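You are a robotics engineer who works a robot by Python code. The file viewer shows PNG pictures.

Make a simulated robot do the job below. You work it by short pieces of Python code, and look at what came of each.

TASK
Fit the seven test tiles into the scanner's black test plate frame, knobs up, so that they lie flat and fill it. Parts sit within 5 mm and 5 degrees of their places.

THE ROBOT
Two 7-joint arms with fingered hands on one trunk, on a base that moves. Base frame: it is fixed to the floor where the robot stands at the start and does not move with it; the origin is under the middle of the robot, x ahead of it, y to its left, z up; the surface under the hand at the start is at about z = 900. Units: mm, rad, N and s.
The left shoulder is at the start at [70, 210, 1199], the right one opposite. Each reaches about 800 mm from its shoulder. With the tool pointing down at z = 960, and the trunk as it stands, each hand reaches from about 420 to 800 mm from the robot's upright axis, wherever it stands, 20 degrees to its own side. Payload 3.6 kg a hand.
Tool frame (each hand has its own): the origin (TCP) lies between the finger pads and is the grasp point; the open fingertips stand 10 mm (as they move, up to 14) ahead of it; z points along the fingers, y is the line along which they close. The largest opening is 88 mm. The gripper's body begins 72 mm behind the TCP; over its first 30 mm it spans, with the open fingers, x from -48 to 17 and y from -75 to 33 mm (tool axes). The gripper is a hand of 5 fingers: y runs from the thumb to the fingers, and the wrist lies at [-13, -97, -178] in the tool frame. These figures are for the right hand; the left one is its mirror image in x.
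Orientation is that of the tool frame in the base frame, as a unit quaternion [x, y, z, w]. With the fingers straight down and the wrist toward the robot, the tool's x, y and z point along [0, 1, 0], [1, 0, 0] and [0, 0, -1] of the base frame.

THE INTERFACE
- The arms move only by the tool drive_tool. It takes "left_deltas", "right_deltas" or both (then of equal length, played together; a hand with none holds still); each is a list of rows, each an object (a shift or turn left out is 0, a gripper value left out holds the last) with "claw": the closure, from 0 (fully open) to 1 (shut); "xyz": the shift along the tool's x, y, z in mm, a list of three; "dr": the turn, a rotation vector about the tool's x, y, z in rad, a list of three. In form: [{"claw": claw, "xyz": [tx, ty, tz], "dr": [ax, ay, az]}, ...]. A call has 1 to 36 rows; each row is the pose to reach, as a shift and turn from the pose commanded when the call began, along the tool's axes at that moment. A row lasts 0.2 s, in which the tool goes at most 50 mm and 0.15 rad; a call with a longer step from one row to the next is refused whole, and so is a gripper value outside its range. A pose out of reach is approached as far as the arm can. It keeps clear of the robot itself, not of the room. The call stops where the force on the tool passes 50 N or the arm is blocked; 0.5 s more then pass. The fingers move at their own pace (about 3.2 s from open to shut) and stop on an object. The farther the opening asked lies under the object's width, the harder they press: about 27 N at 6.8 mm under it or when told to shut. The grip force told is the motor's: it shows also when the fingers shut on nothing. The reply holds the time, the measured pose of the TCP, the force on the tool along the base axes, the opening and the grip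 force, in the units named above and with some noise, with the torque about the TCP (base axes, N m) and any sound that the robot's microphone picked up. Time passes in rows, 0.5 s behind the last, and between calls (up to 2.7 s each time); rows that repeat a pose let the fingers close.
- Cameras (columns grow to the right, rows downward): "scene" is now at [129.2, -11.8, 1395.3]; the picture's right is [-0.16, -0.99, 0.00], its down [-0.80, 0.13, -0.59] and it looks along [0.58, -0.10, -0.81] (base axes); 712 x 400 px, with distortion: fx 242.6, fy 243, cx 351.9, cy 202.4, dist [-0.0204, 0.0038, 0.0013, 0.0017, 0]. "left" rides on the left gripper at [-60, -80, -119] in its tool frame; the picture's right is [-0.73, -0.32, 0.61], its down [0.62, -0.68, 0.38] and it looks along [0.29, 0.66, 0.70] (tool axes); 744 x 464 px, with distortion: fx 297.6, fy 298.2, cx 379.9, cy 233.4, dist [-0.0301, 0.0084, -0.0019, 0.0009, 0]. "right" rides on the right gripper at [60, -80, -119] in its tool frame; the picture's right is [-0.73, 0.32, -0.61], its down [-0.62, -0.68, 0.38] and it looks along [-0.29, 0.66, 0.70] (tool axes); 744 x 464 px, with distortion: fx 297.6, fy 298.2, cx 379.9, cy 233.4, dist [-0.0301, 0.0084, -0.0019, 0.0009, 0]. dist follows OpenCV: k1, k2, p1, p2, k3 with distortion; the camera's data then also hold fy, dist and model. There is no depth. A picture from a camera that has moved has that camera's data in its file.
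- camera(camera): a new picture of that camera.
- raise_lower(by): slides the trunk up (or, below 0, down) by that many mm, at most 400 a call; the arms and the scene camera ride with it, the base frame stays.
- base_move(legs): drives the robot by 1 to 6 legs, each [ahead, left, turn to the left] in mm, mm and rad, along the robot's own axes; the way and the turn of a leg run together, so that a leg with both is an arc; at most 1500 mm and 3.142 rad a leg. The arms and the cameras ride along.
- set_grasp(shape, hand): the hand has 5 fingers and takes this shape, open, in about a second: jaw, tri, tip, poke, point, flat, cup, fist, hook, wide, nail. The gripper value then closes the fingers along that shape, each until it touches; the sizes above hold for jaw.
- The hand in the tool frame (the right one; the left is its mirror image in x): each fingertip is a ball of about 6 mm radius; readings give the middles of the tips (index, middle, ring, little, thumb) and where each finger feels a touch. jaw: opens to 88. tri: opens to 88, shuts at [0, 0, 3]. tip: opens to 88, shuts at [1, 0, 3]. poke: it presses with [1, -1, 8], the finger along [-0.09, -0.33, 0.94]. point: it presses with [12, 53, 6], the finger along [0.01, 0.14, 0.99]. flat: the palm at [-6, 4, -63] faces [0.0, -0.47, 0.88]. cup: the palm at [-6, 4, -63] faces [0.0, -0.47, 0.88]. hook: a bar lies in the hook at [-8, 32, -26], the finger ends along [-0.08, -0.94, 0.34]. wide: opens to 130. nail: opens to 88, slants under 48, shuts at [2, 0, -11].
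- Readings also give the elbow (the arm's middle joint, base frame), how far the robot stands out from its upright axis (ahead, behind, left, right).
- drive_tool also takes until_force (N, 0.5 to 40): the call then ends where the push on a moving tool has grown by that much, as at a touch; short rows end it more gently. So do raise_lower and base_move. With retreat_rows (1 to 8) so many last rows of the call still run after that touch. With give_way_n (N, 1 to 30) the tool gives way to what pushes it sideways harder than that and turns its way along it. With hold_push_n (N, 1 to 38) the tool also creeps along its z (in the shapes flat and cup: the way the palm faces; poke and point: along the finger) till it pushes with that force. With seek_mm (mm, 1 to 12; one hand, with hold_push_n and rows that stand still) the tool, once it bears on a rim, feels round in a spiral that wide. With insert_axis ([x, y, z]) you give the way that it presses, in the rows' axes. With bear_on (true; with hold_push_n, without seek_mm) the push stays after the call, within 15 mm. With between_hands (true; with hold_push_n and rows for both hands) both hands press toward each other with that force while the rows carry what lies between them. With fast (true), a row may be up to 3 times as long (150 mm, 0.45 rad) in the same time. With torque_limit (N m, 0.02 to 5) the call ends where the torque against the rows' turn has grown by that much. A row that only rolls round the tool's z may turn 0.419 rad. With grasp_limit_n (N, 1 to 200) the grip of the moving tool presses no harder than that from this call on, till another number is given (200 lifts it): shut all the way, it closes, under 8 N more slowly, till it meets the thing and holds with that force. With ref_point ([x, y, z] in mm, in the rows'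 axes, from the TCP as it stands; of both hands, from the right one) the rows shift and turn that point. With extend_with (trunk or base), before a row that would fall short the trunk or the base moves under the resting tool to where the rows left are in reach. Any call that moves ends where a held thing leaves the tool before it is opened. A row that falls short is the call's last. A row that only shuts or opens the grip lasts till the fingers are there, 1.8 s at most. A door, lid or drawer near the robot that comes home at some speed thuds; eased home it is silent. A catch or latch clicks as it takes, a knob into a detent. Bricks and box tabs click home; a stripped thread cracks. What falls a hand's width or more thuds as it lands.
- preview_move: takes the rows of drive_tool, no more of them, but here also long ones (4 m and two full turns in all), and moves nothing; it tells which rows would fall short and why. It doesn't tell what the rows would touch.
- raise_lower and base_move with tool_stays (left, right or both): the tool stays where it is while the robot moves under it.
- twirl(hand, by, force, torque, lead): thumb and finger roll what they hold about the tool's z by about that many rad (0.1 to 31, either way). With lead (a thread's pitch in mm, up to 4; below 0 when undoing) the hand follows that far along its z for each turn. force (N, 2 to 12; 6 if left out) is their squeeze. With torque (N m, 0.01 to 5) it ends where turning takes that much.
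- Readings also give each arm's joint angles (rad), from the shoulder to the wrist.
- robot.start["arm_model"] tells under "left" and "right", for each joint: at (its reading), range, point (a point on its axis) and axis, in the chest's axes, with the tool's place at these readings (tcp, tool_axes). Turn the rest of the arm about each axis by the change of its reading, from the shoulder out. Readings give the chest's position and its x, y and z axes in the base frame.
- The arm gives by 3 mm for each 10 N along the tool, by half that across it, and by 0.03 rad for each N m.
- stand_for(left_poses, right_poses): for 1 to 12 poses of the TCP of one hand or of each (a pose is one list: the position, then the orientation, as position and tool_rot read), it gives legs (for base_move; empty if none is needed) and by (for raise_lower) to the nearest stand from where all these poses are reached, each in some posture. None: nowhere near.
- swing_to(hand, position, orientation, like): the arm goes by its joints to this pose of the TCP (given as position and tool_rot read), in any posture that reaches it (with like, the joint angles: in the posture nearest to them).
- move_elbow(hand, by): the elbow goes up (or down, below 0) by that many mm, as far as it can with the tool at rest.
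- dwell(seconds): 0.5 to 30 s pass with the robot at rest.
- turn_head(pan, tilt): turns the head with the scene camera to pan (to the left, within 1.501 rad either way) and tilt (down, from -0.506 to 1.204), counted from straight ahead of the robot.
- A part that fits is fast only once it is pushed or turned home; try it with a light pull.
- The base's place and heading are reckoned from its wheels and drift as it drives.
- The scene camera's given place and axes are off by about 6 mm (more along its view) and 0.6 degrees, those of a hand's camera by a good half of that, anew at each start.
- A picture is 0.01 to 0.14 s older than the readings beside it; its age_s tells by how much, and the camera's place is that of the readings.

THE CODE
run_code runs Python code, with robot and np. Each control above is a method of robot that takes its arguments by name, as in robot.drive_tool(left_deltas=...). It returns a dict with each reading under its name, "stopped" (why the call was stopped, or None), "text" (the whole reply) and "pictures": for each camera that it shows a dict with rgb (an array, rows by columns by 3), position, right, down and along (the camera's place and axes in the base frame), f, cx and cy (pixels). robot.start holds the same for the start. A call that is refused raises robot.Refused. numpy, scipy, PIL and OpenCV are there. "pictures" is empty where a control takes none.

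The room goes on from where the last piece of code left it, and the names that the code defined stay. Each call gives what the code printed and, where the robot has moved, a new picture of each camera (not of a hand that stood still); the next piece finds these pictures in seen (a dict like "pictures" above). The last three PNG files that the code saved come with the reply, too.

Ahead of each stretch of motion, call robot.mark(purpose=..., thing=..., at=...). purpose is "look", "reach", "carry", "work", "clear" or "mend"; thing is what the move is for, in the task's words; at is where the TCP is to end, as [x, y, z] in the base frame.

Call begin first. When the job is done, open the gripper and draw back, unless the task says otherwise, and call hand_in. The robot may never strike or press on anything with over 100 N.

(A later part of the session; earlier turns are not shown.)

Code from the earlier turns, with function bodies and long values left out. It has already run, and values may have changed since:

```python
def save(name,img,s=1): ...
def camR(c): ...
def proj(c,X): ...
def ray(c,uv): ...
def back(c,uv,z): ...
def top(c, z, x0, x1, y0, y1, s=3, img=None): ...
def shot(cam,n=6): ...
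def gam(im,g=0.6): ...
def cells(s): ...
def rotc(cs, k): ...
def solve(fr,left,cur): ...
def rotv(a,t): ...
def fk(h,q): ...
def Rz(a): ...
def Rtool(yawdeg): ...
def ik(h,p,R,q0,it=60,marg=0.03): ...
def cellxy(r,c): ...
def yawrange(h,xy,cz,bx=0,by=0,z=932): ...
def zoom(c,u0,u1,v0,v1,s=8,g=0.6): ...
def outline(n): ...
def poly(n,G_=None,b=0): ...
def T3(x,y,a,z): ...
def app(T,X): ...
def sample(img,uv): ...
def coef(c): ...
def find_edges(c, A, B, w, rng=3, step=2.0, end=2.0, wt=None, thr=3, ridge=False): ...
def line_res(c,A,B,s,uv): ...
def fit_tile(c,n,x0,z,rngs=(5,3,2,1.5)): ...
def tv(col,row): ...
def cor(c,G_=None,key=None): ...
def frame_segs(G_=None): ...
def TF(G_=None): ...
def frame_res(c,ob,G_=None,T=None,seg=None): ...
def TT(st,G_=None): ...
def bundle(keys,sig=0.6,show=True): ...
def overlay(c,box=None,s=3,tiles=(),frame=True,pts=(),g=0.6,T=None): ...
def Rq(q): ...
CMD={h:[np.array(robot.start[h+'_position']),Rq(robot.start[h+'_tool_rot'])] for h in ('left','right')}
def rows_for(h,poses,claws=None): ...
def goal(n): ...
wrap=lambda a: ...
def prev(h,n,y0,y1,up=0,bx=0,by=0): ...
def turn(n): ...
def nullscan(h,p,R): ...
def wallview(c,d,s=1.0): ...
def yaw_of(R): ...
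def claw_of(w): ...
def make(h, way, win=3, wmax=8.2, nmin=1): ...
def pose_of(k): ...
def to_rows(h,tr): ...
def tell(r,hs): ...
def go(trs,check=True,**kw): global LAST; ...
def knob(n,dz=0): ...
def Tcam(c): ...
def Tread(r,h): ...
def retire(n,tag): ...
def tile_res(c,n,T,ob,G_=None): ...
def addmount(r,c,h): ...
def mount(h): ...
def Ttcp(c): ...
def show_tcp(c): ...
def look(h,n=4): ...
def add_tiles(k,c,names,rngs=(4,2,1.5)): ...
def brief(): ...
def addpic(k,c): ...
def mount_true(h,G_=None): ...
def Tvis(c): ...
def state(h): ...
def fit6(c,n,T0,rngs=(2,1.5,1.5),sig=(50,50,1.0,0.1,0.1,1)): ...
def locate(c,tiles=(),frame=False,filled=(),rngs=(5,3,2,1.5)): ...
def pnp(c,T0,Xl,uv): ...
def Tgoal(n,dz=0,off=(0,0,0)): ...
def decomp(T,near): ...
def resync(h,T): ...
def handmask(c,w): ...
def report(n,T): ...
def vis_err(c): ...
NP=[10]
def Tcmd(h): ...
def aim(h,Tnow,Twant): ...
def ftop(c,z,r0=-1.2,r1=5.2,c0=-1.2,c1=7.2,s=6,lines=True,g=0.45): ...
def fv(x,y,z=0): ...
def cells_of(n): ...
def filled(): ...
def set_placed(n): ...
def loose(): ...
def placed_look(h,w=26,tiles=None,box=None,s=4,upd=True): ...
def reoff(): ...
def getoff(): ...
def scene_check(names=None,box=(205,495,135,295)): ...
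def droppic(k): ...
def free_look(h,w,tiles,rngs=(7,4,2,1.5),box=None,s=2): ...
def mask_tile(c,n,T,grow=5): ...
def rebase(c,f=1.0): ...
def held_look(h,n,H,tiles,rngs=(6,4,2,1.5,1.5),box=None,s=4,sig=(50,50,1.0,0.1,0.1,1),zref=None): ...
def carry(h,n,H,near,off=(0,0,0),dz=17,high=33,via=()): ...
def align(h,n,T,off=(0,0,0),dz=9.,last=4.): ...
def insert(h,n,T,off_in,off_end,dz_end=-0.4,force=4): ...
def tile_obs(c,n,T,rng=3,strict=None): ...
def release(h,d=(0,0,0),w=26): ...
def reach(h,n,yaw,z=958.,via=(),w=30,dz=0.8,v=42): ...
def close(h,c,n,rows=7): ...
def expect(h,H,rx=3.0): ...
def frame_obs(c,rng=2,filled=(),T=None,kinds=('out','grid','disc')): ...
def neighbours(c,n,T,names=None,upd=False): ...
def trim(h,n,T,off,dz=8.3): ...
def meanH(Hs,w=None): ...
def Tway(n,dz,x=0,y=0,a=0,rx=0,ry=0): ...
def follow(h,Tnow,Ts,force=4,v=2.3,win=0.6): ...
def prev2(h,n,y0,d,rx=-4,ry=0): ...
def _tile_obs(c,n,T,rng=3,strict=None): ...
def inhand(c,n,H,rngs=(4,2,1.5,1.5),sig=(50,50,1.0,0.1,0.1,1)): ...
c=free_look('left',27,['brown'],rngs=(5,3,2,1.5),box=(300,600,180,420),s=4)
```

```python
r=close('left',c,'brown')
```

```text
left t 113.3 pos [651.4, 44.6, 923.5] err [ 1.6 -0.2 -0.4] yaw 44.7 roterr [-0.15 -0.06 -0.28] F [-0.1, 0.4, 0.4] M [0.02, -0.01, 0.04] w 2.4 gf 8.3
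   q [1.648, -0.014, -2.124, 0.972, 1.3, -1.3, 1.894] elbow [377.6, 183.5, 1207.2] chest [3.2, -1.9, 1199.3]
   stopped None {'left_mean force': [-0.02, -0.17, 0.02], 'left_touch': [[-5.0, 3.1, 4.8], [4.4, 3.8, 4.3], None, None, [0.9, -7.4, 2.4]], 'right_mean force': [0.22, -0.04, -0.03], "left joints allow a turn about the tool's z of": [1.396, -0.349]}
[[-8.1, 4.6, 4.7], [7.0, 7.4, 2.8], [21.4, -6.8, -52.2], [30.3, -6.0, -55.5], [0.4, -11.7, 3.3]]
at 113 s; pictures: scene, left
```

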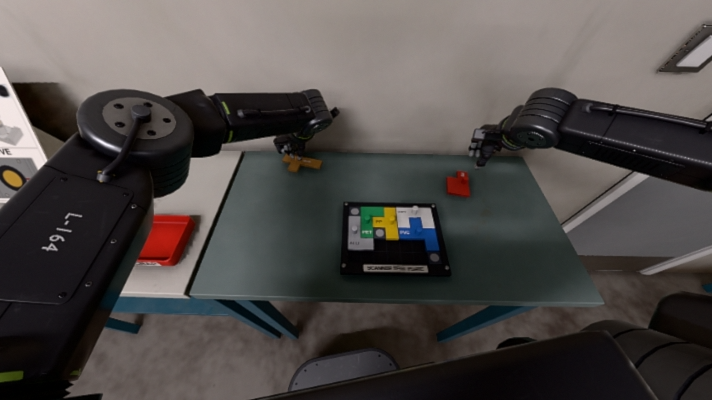

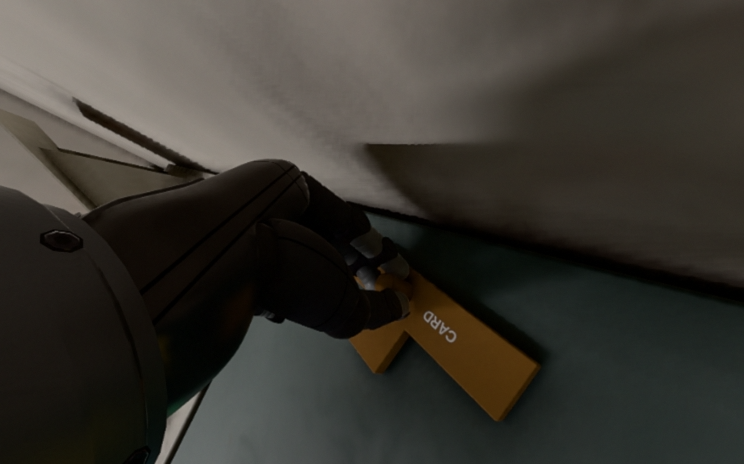

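```python
def held_blind(h,n,cprev):
    c=look(h); NP[0]+=1; addpic(f'{h[0].upper()}{NP[0]}',c); handmask(c,10); Hn=np.linalg.inv(Tvis(cprev))@TT(n); Hn[:3,3]=[0.8 if h=='left' else -0.8,-1.2,13.2]
    T,H2,ob=inhand(c,n,Hn,(6,4,2,1.5,1.5),(50,50,1,.03,.03,1)); box=(260,600,120,440) if h=='left' else (160,500,120,440)
    save('a.png',overlay(cor(c),box,4,[(n,T)],g=0.45)); return c,T,H2
c,T,H=held_blind('left','brown',c); H0=H.copy()
```

```text
tcp [651.63  44.65 923.03] minus cmd [ 1.86 -0.16 -0.87] rot [-0.24 -0.09 -0.23]
brown pos [650.1   44.59 909.73] yaw -23.84 tilt [0.55 1.42] sd [0.05 0.09 0.3 ] [0.28 0.56 0.09] n 113 med 0.15 inliers 97
  in tool [ 1.08 -1.11 13.3 ] change [0.28 0.09 0.1 ] [0.62 1.37 0.74]
at 113 s; pictures: a.png
```

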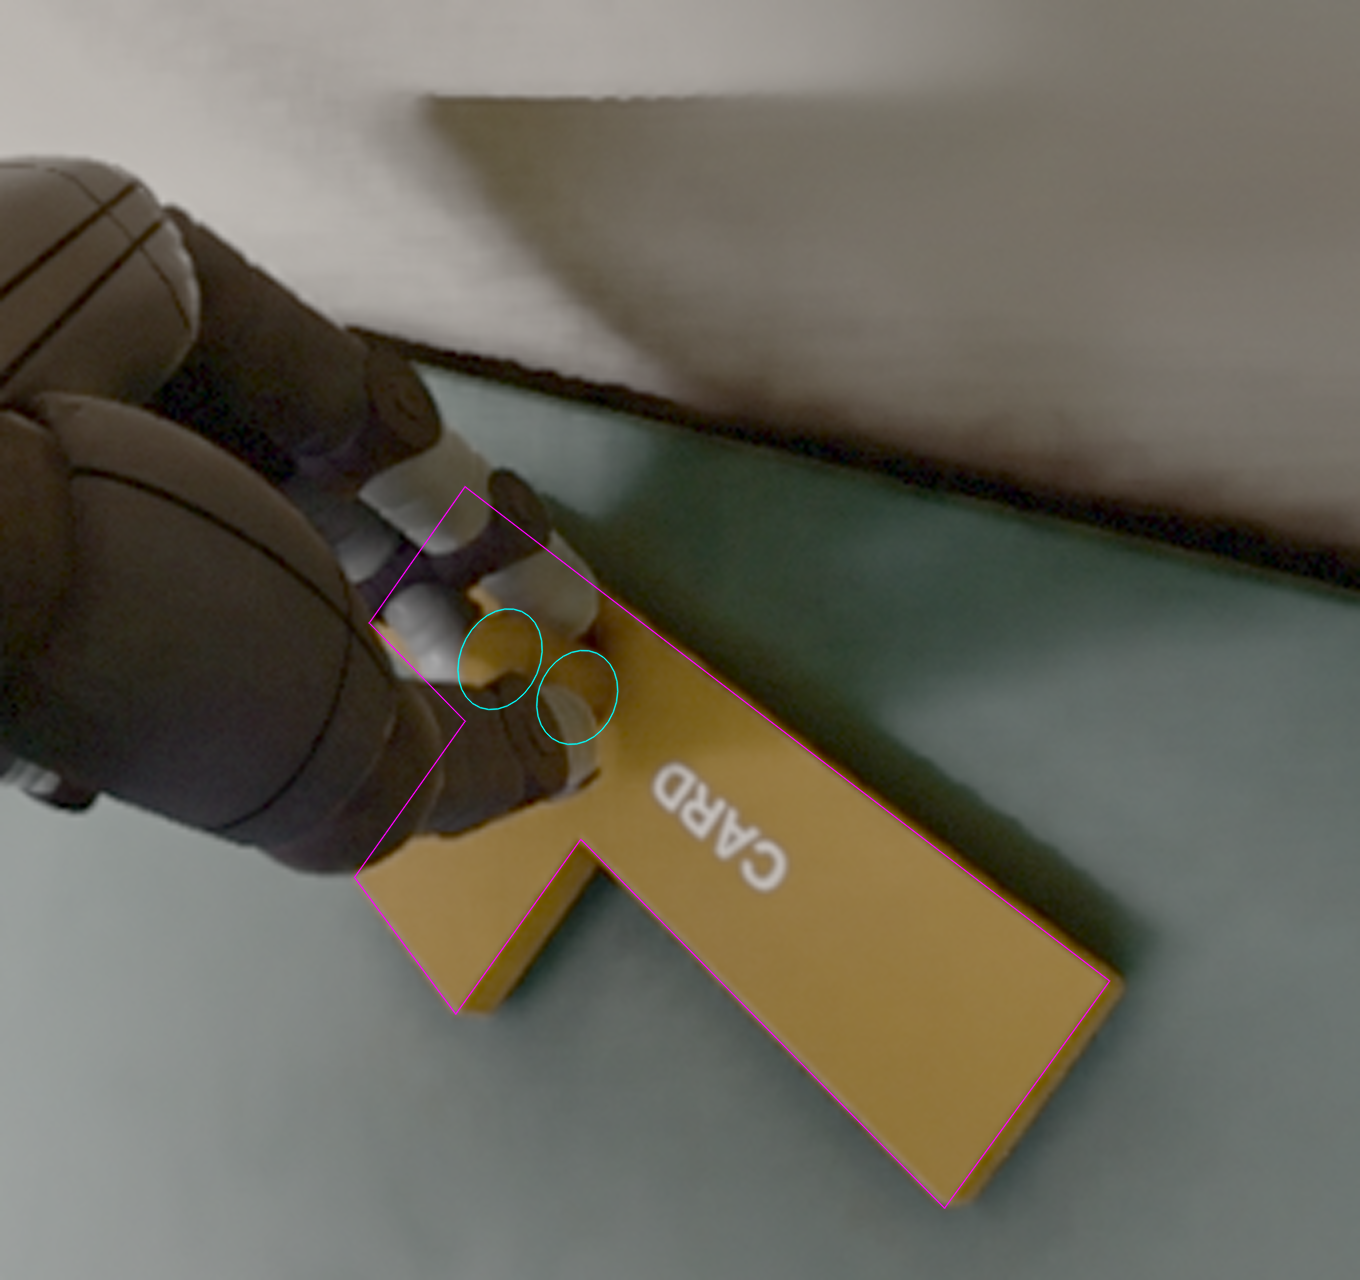

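```python
H=expect('left',H,2.7)
r=carry('left','brown',H,-123,(0,-2,-2),dz=21,high=41)
```

```text
{'p': array([ 324.9413, -118.9844,  949.7382]), 'yaw': np.float64(-124.18876832003656), 'tilt': array([-0.0306,  0.055 ,  0.    ])}
29
left t 119.6 pos [326.4, -120.4, 949.0] err [ 1.5 -1.4 -0.7] yaw -124.1 roterr [-0.13  0.07  0.08] F [-0.2, 0.8, -0.2] M [-0.02, 0.03, 0.01] w 3.4 gf 7.8
   q [1.583, 0.204, -1.812, 1.799, 2.063, -0.798, -0.833] elbow [371.3, 245.7, 1191.6] chest [2.8, -2.6, 1194.5]
   stopped None {'left_touch': [[-5.0, 3.7, 4.1], [3.3, 4.2, 2.7], None, None, [-0.2, -7.2, 2.1]], "left joints allow a turn about the tool's z of": [1.222, -0.349]}
[[-8.1, 4.6, 4.7], [7.0, 7.4, 2.8], [20.8, -4.4, -54.8], [31.1, -4.0, -58.8], [-0.2, -10.5, 2.2]]
at 120 s; pictures: scene, left
```

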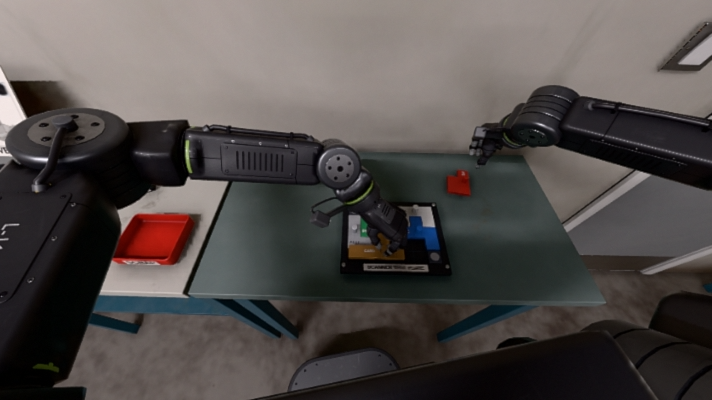

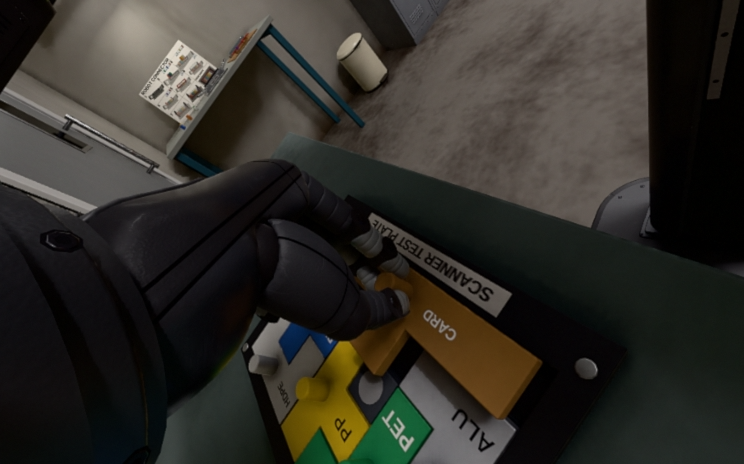

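```python
LB=(260,660,130,464)
c,T,H=held_look('left','brown',H,['yellow@','blue@','grey@','green@'],rngs=(9,6,4,2,1.5,1.5),box=LB); neighbours(c,'brown',T); HS=[H]
```

```text
tcp [ 325.23 -119.5   949.31] minus cmd [ 0.29 -0.52 -0.43] rot [-0.1   0.16  0.05]
L52 shift [-0.68  0.88  0.2 ] [0.   0.07 0.02] n {'yellow@': 56, 'blue@': 0, 'grey@': 34, 'green@': 57} 56 rms 0.2
  seen tcp [ 324.63 -118.75  949.61] minus cmd [-0.31  0.24 -0.13] rot [-0.16  0.16  0.1 ]
brown pos [ 325.14 -117.59  937.8 ] yaw 169.07 tilt [1.66 0.19] sd [0.07 0.1  0.41] [0.24 0.61 0.09] n 106 med 0.12 inliers 97
  in tool [ 0.12 -1.95 11.72] change [-0.96 -0.36 -0.52] [ 1.45 -0.92 -1.9 ]
  brown off (frame axes) [-1.09 -1.13 21.39] rot [ 1.6  0.5 -0.1] bottom corners x -1.23 -1.02 y -1.01 -0.9 z 20.12 23.44
   green lies off [0.71 0.44] 0.3 n 57 edges [0, 1, 2, 3, 4] rms 0.13 had [0.84 0.51 0.21]
   yellow lies off [0.22 0.73] 0.59 n 77 edges [0, 1, 3, 4, 5, 6, 7] rms 0.23 had [0.   0.75 0.5 ]
   grey lies off [0.69 0.52] -0.06 n 38 edges [0, 1, 3, 4, 5] rms 0.1 had [0.55 0.55 0.02]
   white lies off [ 0.93 -0.15] -0.09 n 78 edges [0, 1, 2, 3, 4, 6, 7] rms 0.24 had [0.9  0.15 0.  ]
   blue lies off [ 0.86 -0.62] -0.6 n 27 edges [0, 1, 2, 8, 9] rms 0.32 had [ 1.15 -0.1  -0.23]
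at 120 s; pictures: a.png
```

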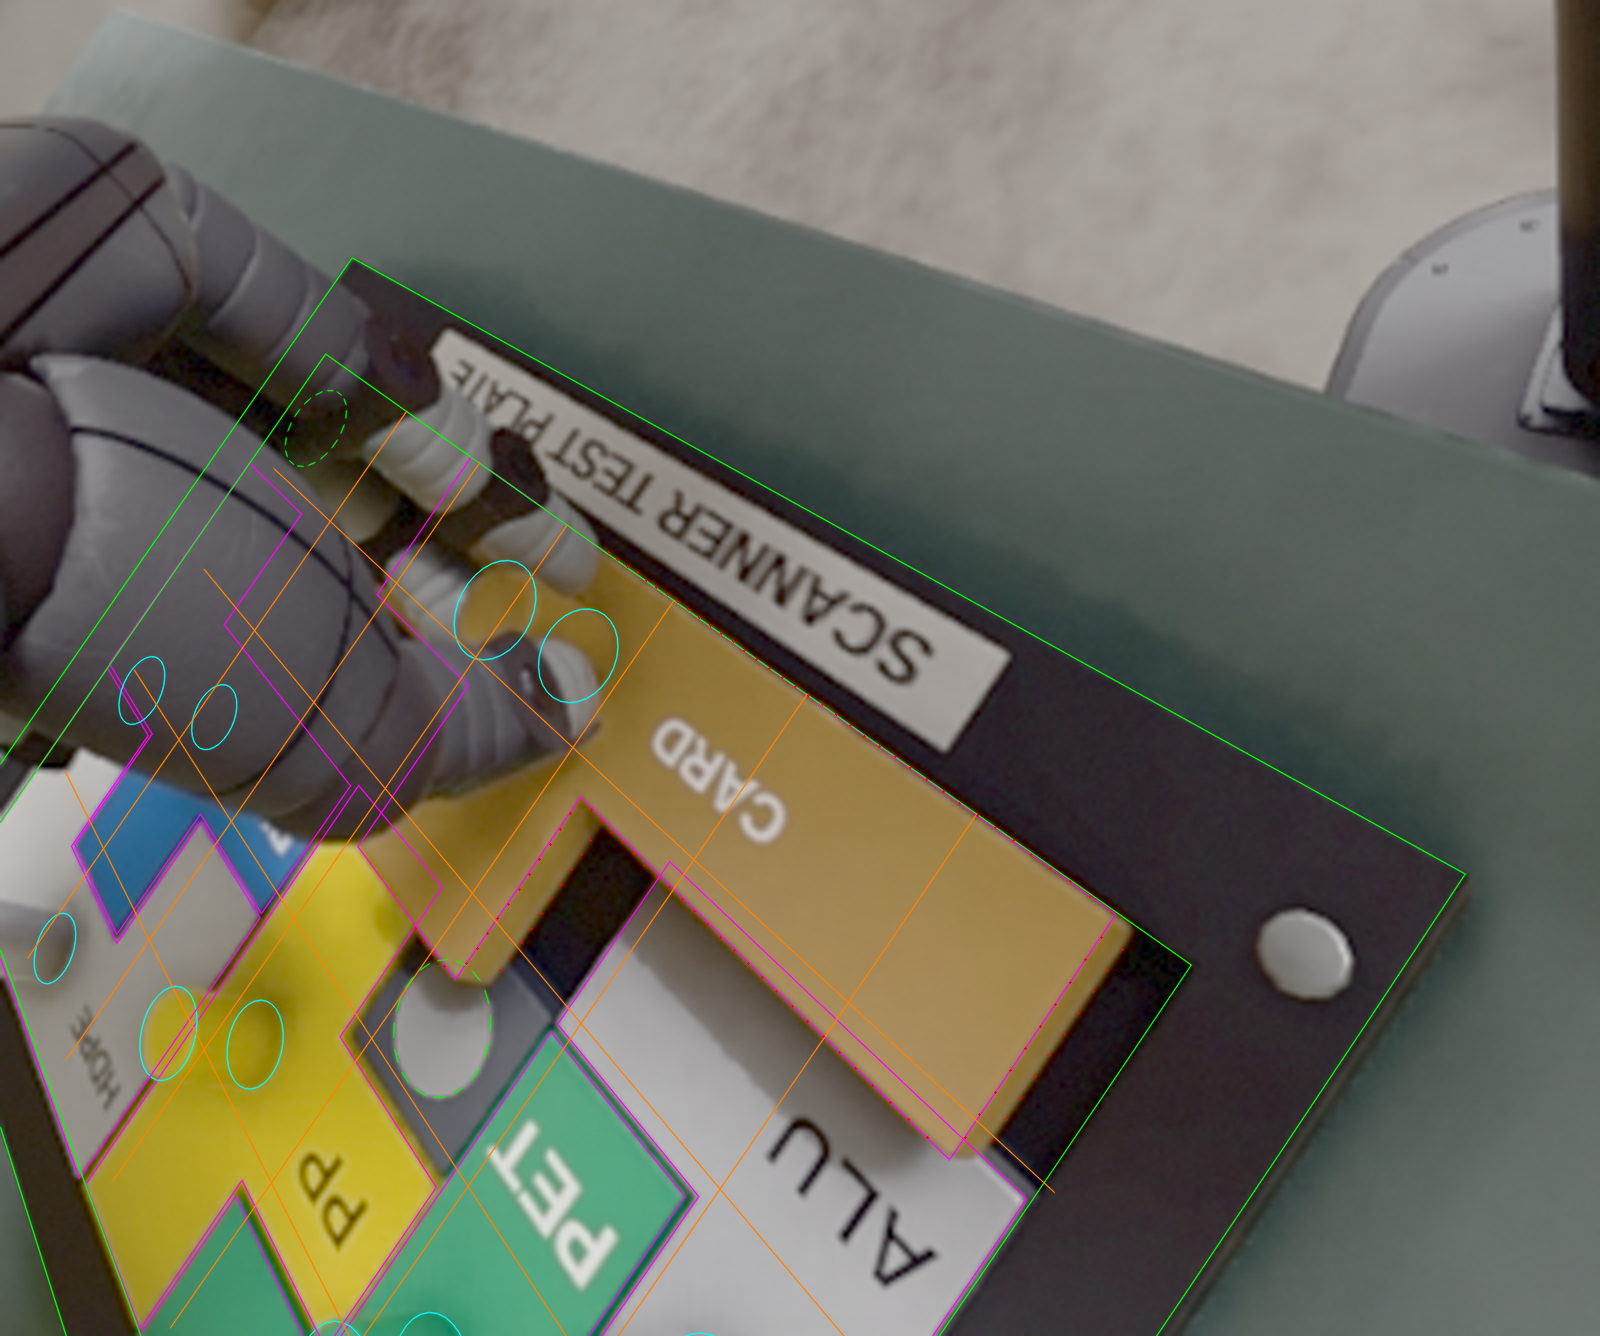

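```python
r=follow('left',T,[Tway('brown',14,0.15,-1.5,-0.1,1.5,0),Tway('brown',9.6,0.15,-1.5,-0.1,1.5,0)],force=0,v=4,win=1)
```

```text
left t 120.7 pos [327.6, -119.9, 938.2] err [ 1.6 -0.2  0.2] yaw -124.2 roterr [ 0.09  0.29 -0.02] F [-0.9, -0.3, -0.8] M [0.02, -0.01, 0.01] w 3.4 gf 8.0
   q [1.562, 0.202, -1.826, 1.789, 2.042, -0.785, -0.843] elbow [377.3, 243.9, 1184.3] chest [2.8, -2.5, 1194.5]
   stopped None {'left_touch': [[-4.4, 3.8, 3.9], [4.5, 4.3, 3.2], None, None, [0.3, -7.0, 2.0]], "left joints allow a turn about the tool's z of": [1.396, -0.349]}
[[-8.1, 4.6, 4.7], [7.0, 7.4, 2.8], [20.8, -4.4, -54.8], [31.1, -4.0, -58.8], [-0.2, -10.5, 2.2]]
at 121 s; pictures: scene, left
```

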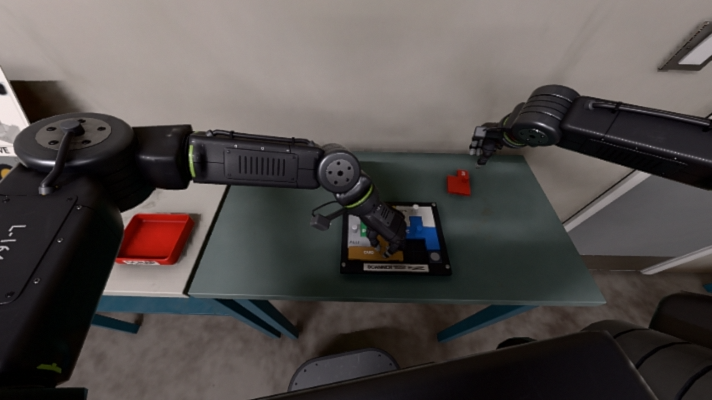

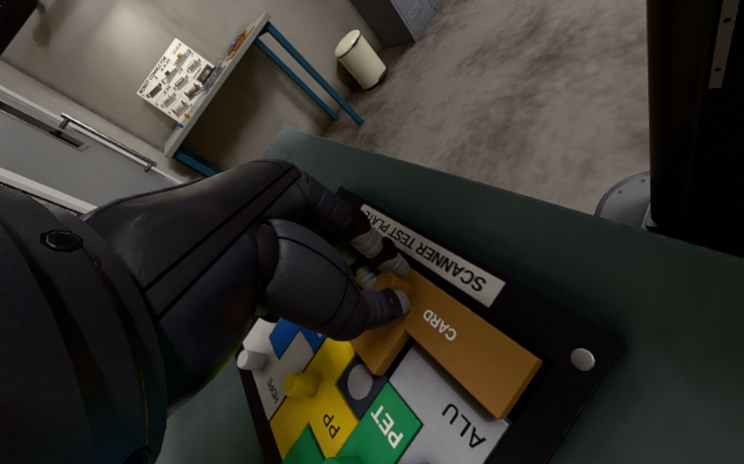

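```python
c,T,H=held_look('left','brown',H,['yellow@','grey@','green@'],rngs=(4,2,1.5,1.5),box=LB); HS.append(H)
```

```text
tcp [ 326.3  -119.04  938.77] minus cmd [0.34 0.68 0.82] rot [-0.07  0.26  0.11]
L53 shift [ 0.08  0.64 -0.12] [-0.01  0.    0.  ] n {'yellow@': 58, 'grey@': 27, 'green@': 59} 49 rms 0.19
  seen tcp [ 326.35 -118.42  938.66] minus cmd [0.39 1.31 0.71] rot [-0.07  0.27  0.1 ]
brown pos [ 326.95 -117.18  927.15] yaw 169.23 tilt [ 1.69 -0.09] sd [0.06 0.1  0.4 ] [0.24 0.59 0.08] n 109 med 0.12 inliers 101
  in tool [ 0.06 -2.02 11.42] change [-0.06 -0.07 -0.3 ] [ 0.06 -0.13 -0.17]
  brown off (frame axes) [ 0.6  -0.39 10.74] rot [1.68 0.23 0.06] bottom corners x 0.51 0.61 y -0.23 -0.13 z 9.48 12.83
at 121 s; pictures: a.png
```

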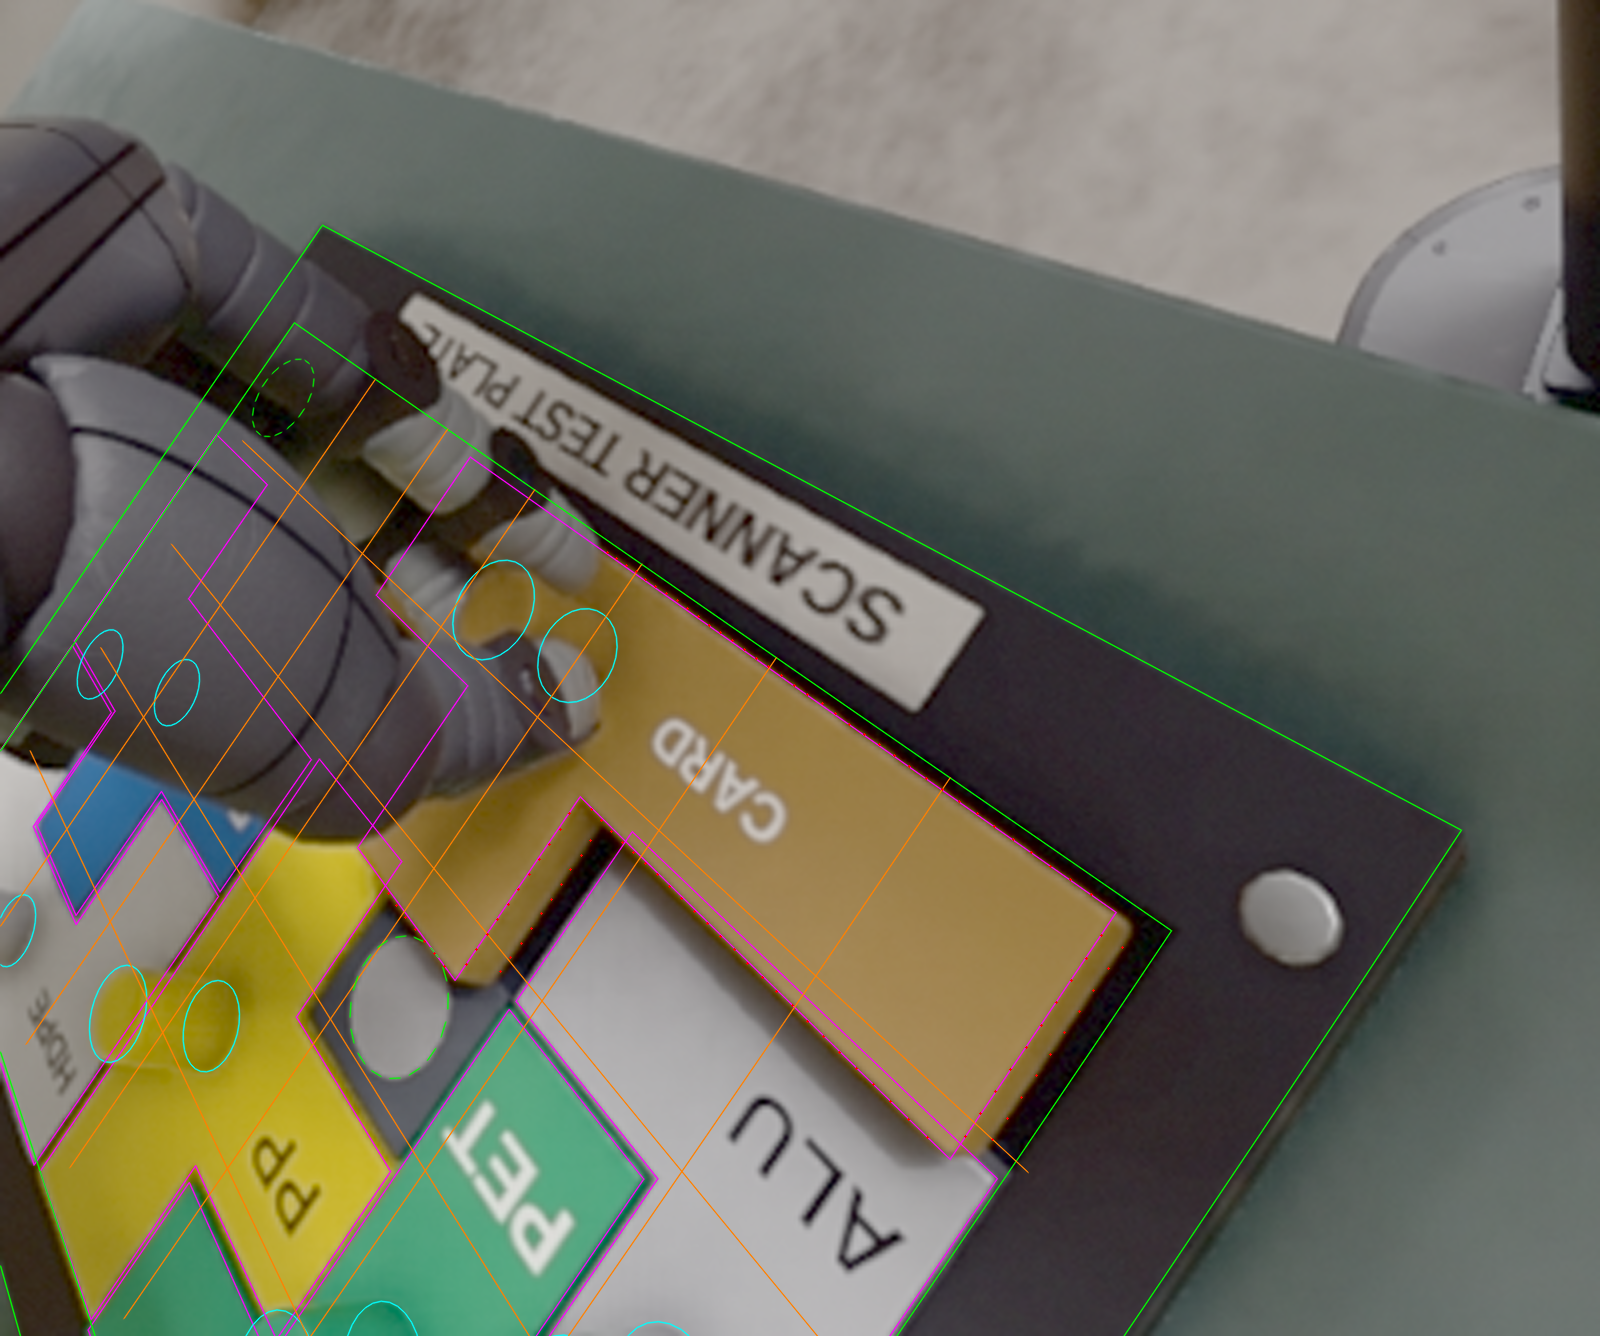

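```python
r=follow('left',T,[Tway('brown',8.5,0.15,-1.0,-0.05,1.6,0),Tway('brown',3.5,0.15,-1.0,-0.05,1.2,0),Tway('brown',1.8,-0.2,1.4,0,0.3,0),Tway('brown',0.7,-0.2,1.4,0,0.3,0)])
```

```text
left t 122.7 pos [325.4, -117.5, 931.0] err [-0.1  0.1  3. ] yaw -124.2 roterr [ 0.19 -0.07  0.07] F [-1.5, -0.6, 1.4] M [0.0, -0.07, 0.02] w 4.4 gf 8.3
   q [1.538, 0.216, -1.829, 1.798, 2.021, -0.766, -0.86] elbow [373.6, 248.9, 1175.9] chest [2.3, -2.6, 1194.5]
   stopped stopped in row 7 (left hand): the force on the tool changed by as much as was asked; the commanded pose now lies on the row's line, as far along as the tool got {'left_touch': [[-4.2, 3.4, 4.2], [3.6, 4.5, 5.3], None, None, [0.2, -6.9, 2.7]], "left joints allow a turn about the tool's z of": [1.396, -0.349], 'stopped in row 7 (left hand)': "the force on the tool changed by as much as was asked; the commanded pose now lies on the row's line, as far along as the tool got"}
[[-7.8, 5.9, 3.9], [7.0, 7.4, 2.8], [20.8, -4.4, -54.8], [31.1, -4.0, -58.8], [-0.2, -10.5, 2.2]]
at 123 s; pictures: scene, left
```

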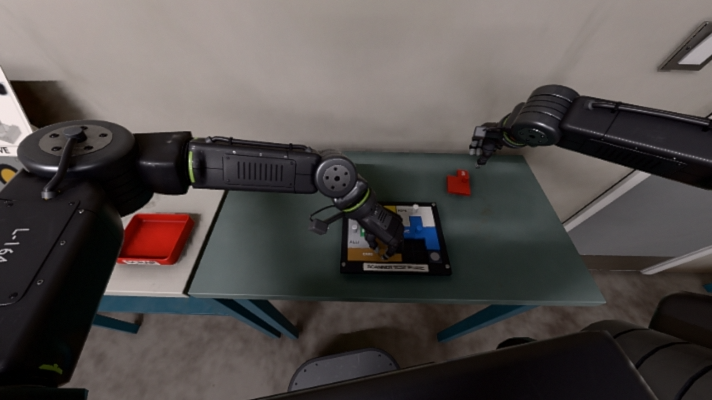

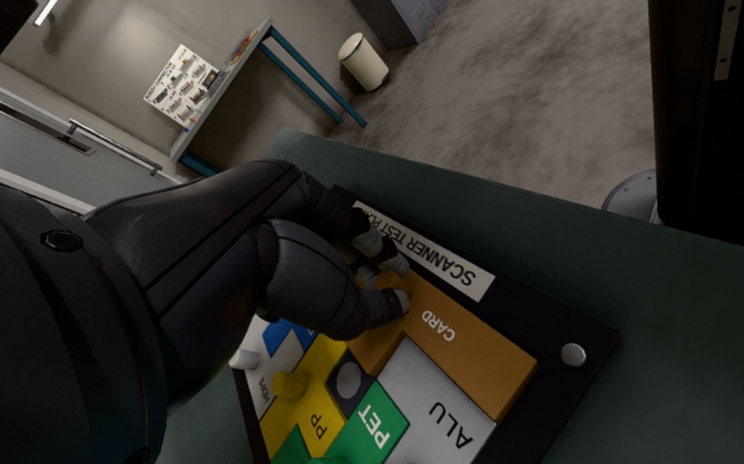

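```python
c,T,H=held_look('left','brown',H,['yellow@','grey@','green@'],rngs=(3,2,1.5,1.5),box=LB)
```

```text
tcp [ 326.67 -117.65  930.98] minus cmd [ 1.27 -0.15 -0.02] rot [ 0.18 -0.1   0.02]
L54 shift [-1.05  0.78 -0.69] [-0.01  0.01  0.07] n {'yellow@': 57, 'grey@': 25, 'green@': 58} 52 rms 0.27
  seen tcp [ 325.59 -116.88  930.31] minus cmd [ 0.19  0.62 -0.69] rot [ 0.17 -0.04  0.07]
brown pos [ 326.91 -116.05  918.69] yaw 168.88 tilt [ 0.15 -6.  ] sd [0.07 0.13 0.42] [0.41 0.73 0.08] n 91 med 0.09 inliers 88
  in tool [ 0.72 -2.26 11.47] change [ 0.65 -0.24  0.06] [2.87 4.85 0.55]
  brown off (frame axes) [0.35 0.72 2.28] rot [ 1.29 -5.88 -0.22] bottom corners x 0.81 1.32 y 0.66 0.95 z 0.01 6.86
at 123 s; pictures: a.png
```

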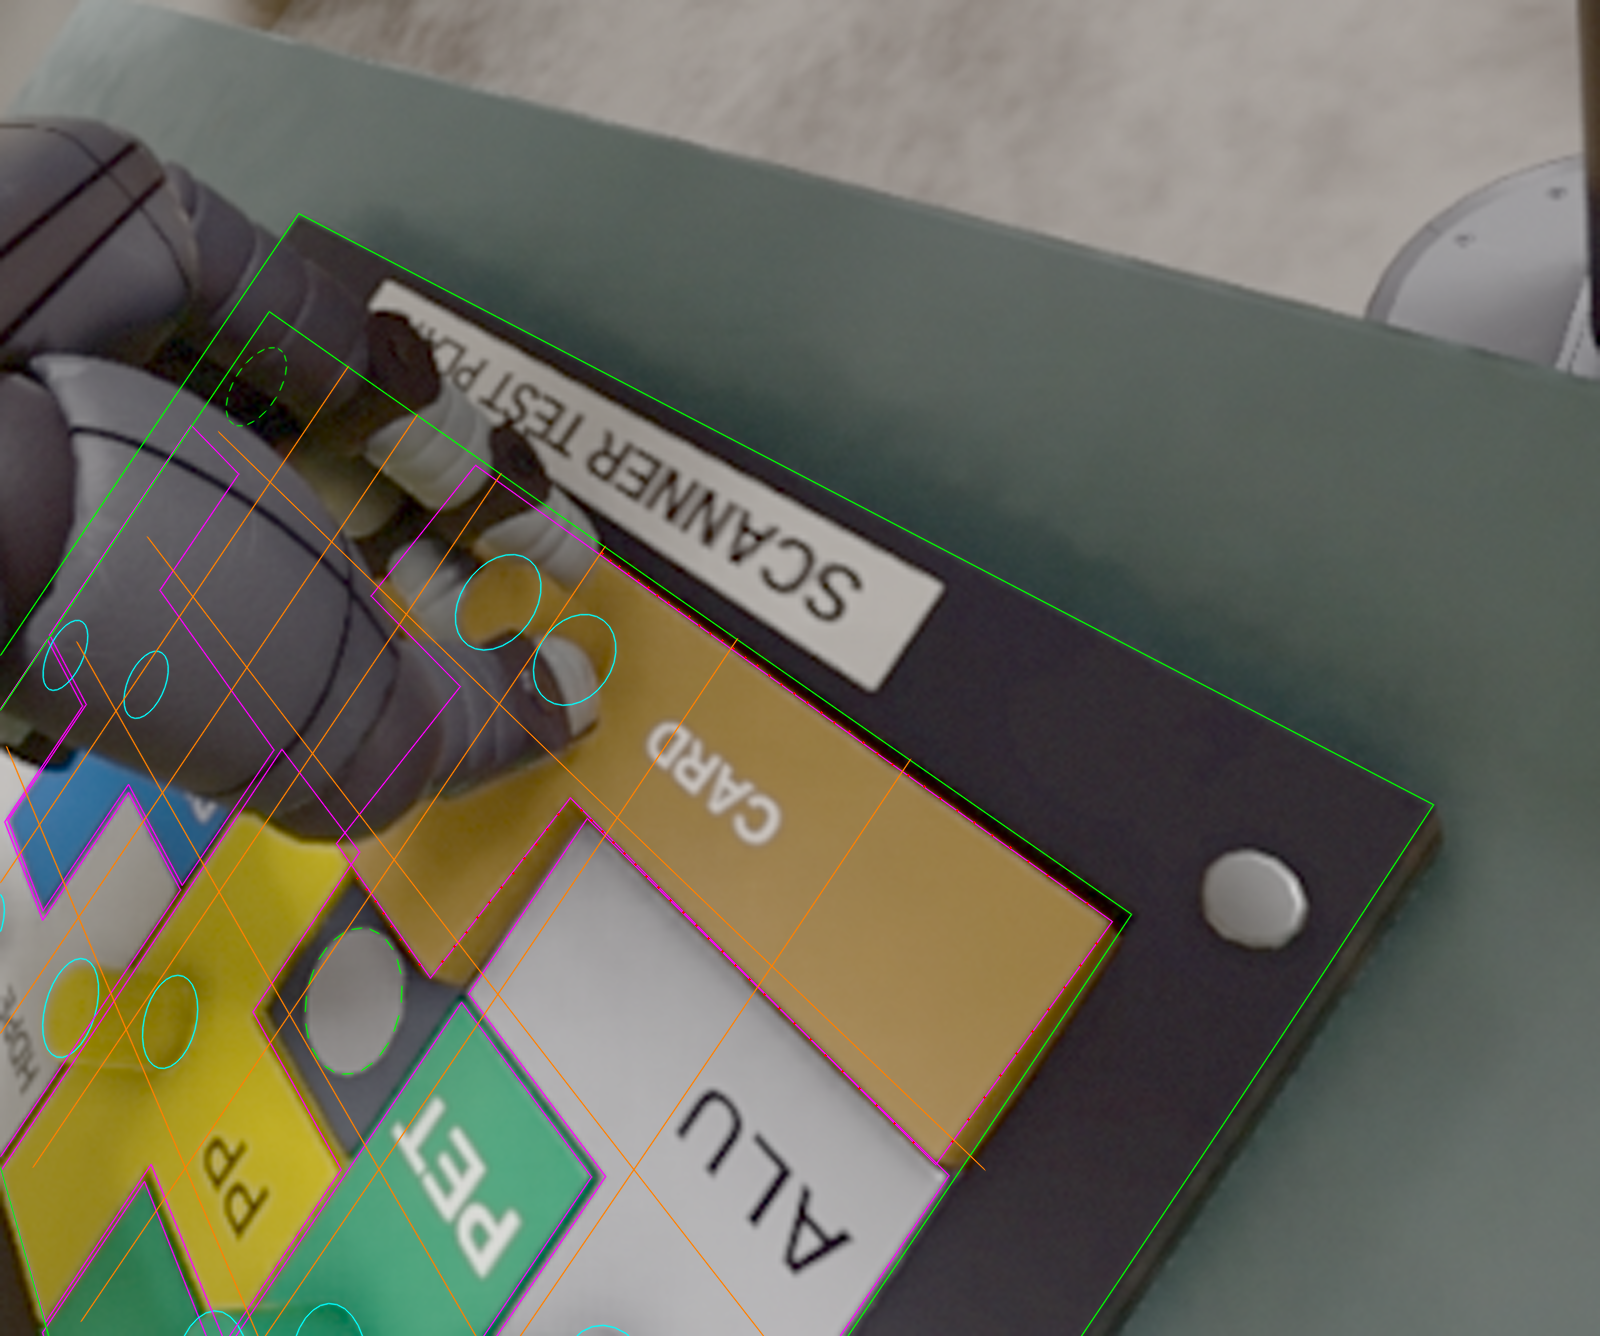

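```python
CMD['left'][0]=Tvis(c)[:3,3].copy(); Hb=H.copy()
robot.mark(purpose='work',thing='brown test tile',at=[float(a) for a in CMD['left'][0]+fv(-1.3,0,-2)])
p0=CMD['left'][0].copy()
r=go({'left':make('left',[dict(p=p0+fv(-1.5,0,0.6),n=2),dict(p=p0+fv(-1.5,0,-0.4),n=1.5)],win=0.6)},until_force=5)
```

```text
left t 123.9 pos [325.3, -117.2, 929.2] err [ 1.2 -0.6 -0.7] yaw -124.2 roterr [ 0.3  -0.1   0.07] F [1.6, -1.2, 0.2] M [0.01, 0.02, -0.02] w 4.4 gf 7.9
   q [1.538, 0.222, -1.831, 1.805, 2.018, -0.764, -0.859] elbow [372.9, 249.7, 1175.4] chest [2.9, -2.7, 1194.5]
   stopped None {'left_touch': [[-4.9, 4.4, 5.1], [3.9, 5.2, 3.8], None, None, [-0.1, -7.3, 2.0]], "left joints allow a turn about the tool's z of": [1.396, -0.349]}
at 124 s; pictures: scene
```

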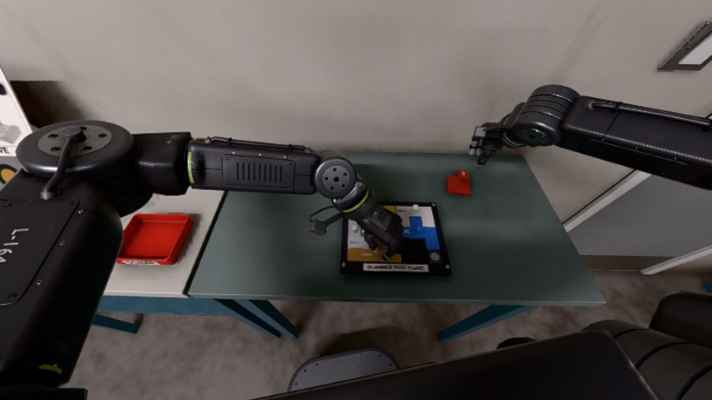

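```python
c,T,H=held_look('left','brown',meanH([Hb,HS[-1]]),['yellow@','grey@','green@'],rngs=(5,3,2,1.5,1.5),box=LB)
```

```text
tcp [ 325.58 -116.92  930.35] minus cmd [ 1.46 -0.32  0.44] rot [ 0.3  -0.05 -0.02]
L55 shift [-0.57  1.14 -0.55] [0.04 0.07 0.07] n {'yellow@': 59, 'grey@': 25, 'green@': 57} 52 rms 0.27
  seen tcp [ 325.16 -115.85  929.85] minus cmd [ 1.04  0.75 -0.05] rot [ 0.26 -0.03  0.08]
brown pos [ 326.1  -114.94  918.29] yaw 168.28 tilt [ 0.93 -2.95] sd [0.06 0.13 0.46] [0.34 0.74 0.08] n 89 med 0.1 inliers 87
  in tool [ 0.37 -2.1  11.44] change [-0.02  0.05 -0.01] [ 0.31 -0.54  0.68]
  brown off (frame axes) [-0.65  1.66  1.88] rot [ 1.49 -2.71 -0.85] bottom corners x -0.92 0.68 y 1.19 2.06 z 0.17 4.35
at 124 s; pictures: a.png
```

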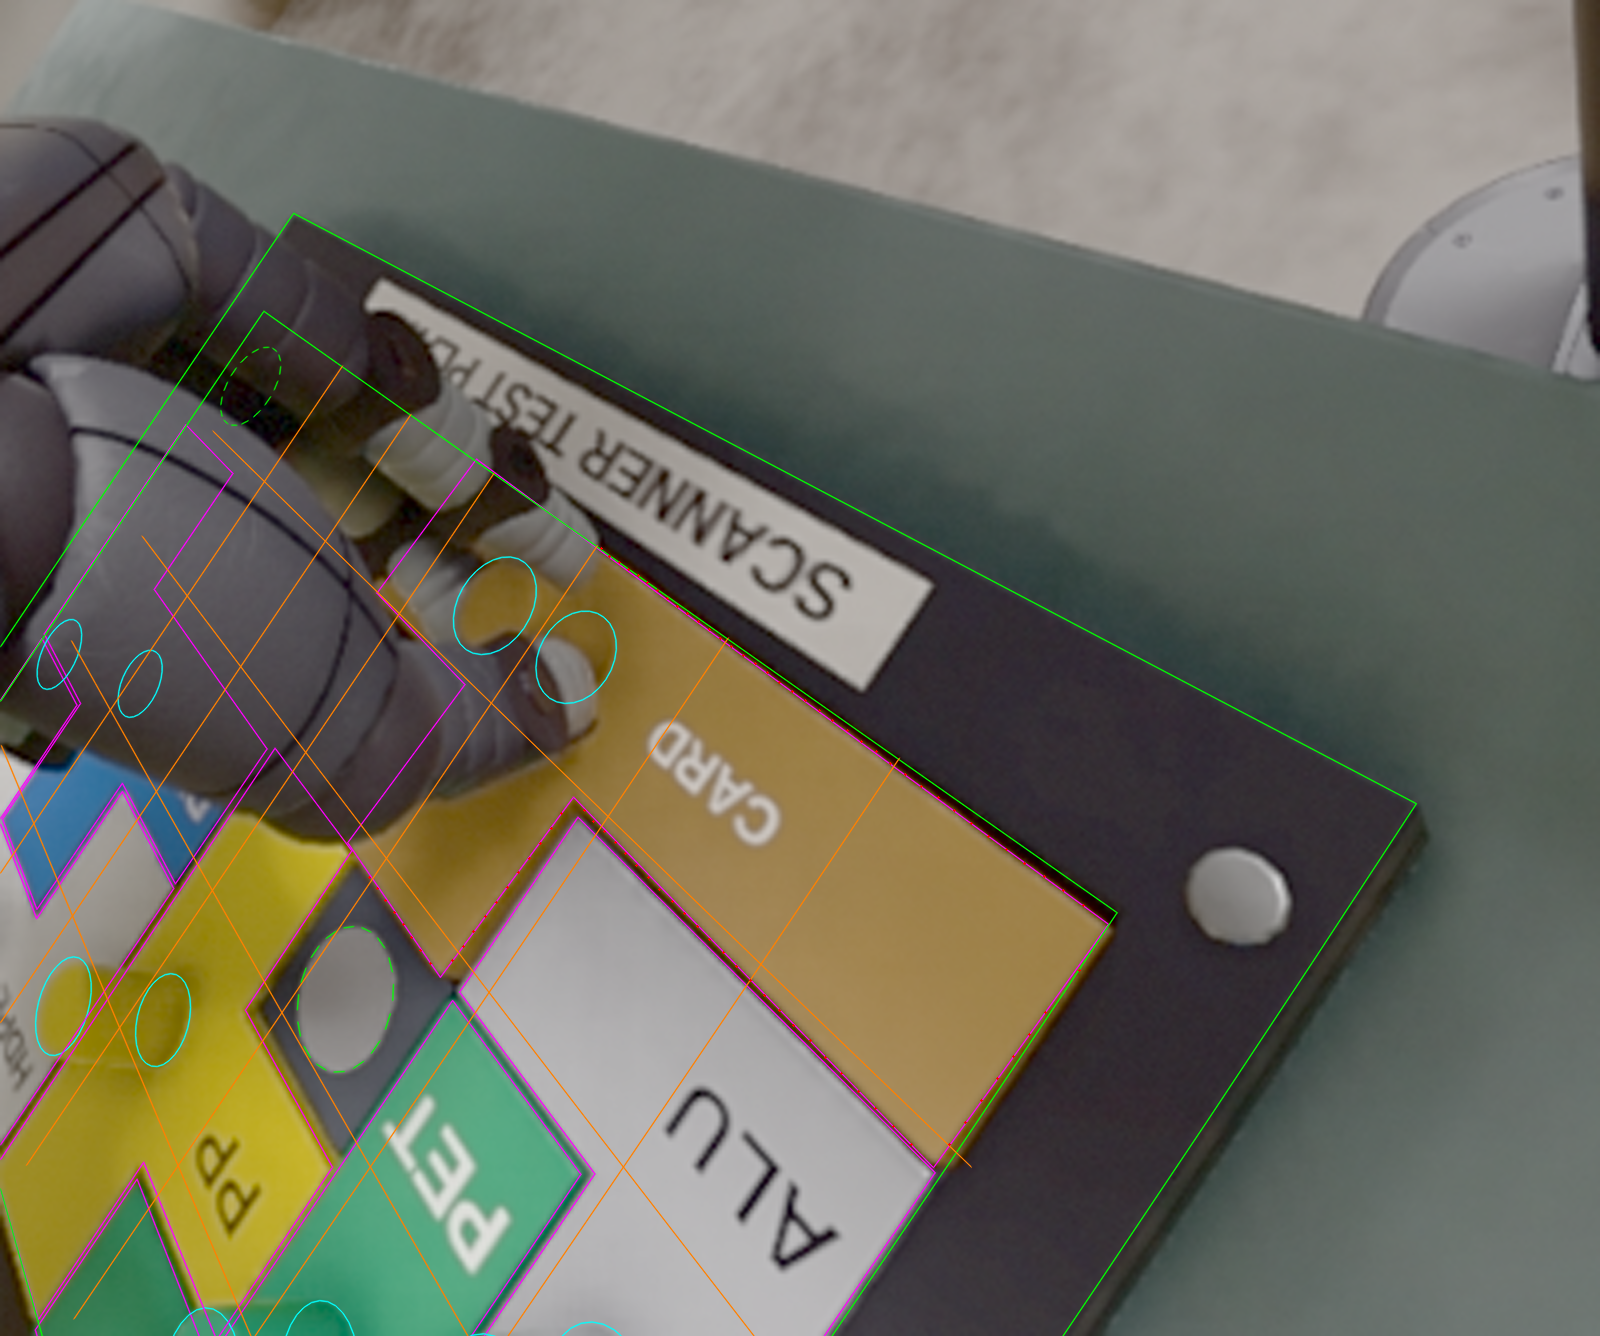

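```python
r=follow('left',T,[Tway('brown',0.3,-0.3,1.5,-0.2,0.5,-0.3)],force=5)
```

```text
left t 124.9 pos [326.2, -116.4, 928.7] err [1.3 0.4 0.3] yaw -123.5 roterr [ 0.04  0.24 -0.07] F [1.8, -0.5, 2.0] M [0.07, 0.03, 0.0] w 3.9 gf 8.0
   q [1.499, 0.229, -1.806, 1.773, 2.059, -0.789, -0.895] elbow [373.4, 252.2, 1166.6] chest [2.5, -2.3, 1194.5]
   stopped None {'left_touch': [[-4.9, 2.9, 4.4], [5.1, 4.5, 3.0], None, None, [0.4, -7.2, 3.2]], "left joints allow a turn about the tool's z of": [1.396, -0.349]}
[[-8.2, 5.3, 4.2], [7.5, 5.7, 3.3], [20.8, -4.4, -54.8], [31.1, -4.0, -58.8], [-0.2, -11.5, 2.3]]
at 125 s; pictures: scene
```

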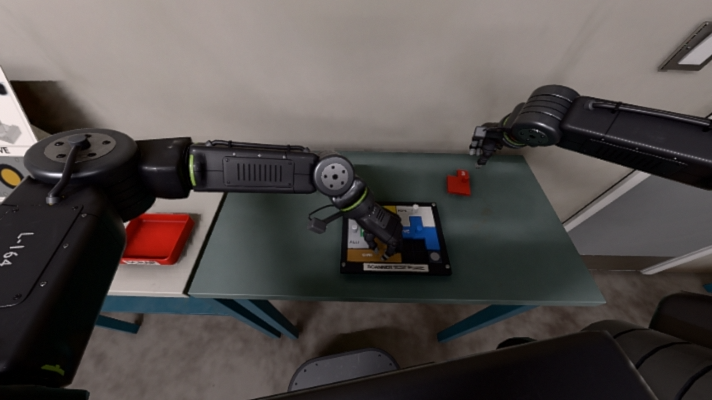

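```python
c,T,H=held_look('left','brown',H,['yellow@','grey@','green@'],rngs=(3,2,1.5,1.5),box=LB)
```

```text
tcp [ 325.38 -116.18  927.85] minus cmd [ 0.45  0.61 -0.56] rot [ 0.04  0.25 -0.09]
L56 shift [-0.44  0.13  1.01] [-0.02  0.06 -0.05] n {'yellow@': 59, 'grey@': 24, 'green@': 57} 59 rms 0.26
  seen tcp [ 324.98 -116.18  928.99] minus cmd [0.06 0.6  0.58] rot [-0.03  0.21 -0.1 ]
brown pos [ 325.65 -114.61  918.34] yaw 168.98 tilt [0.26 0.34] sd [0.06 0.12 0.44] [0.32 0.71 0.08] n 90 med 0.09 inliers 90
  in tool [ 0.12 -2.83 10.41] change [-0.25 -0.74 -1.03] [-0.18 -0.46 -0.23]
  brown off (frame axes) [-1.16  1.89  1.93] rot [ 0.19  0.38 -0.18] bottom corners x -1.34 -0.98 y 1.78 1.96 z 1.61 2.25
at 125 s; pictures: a.png
```

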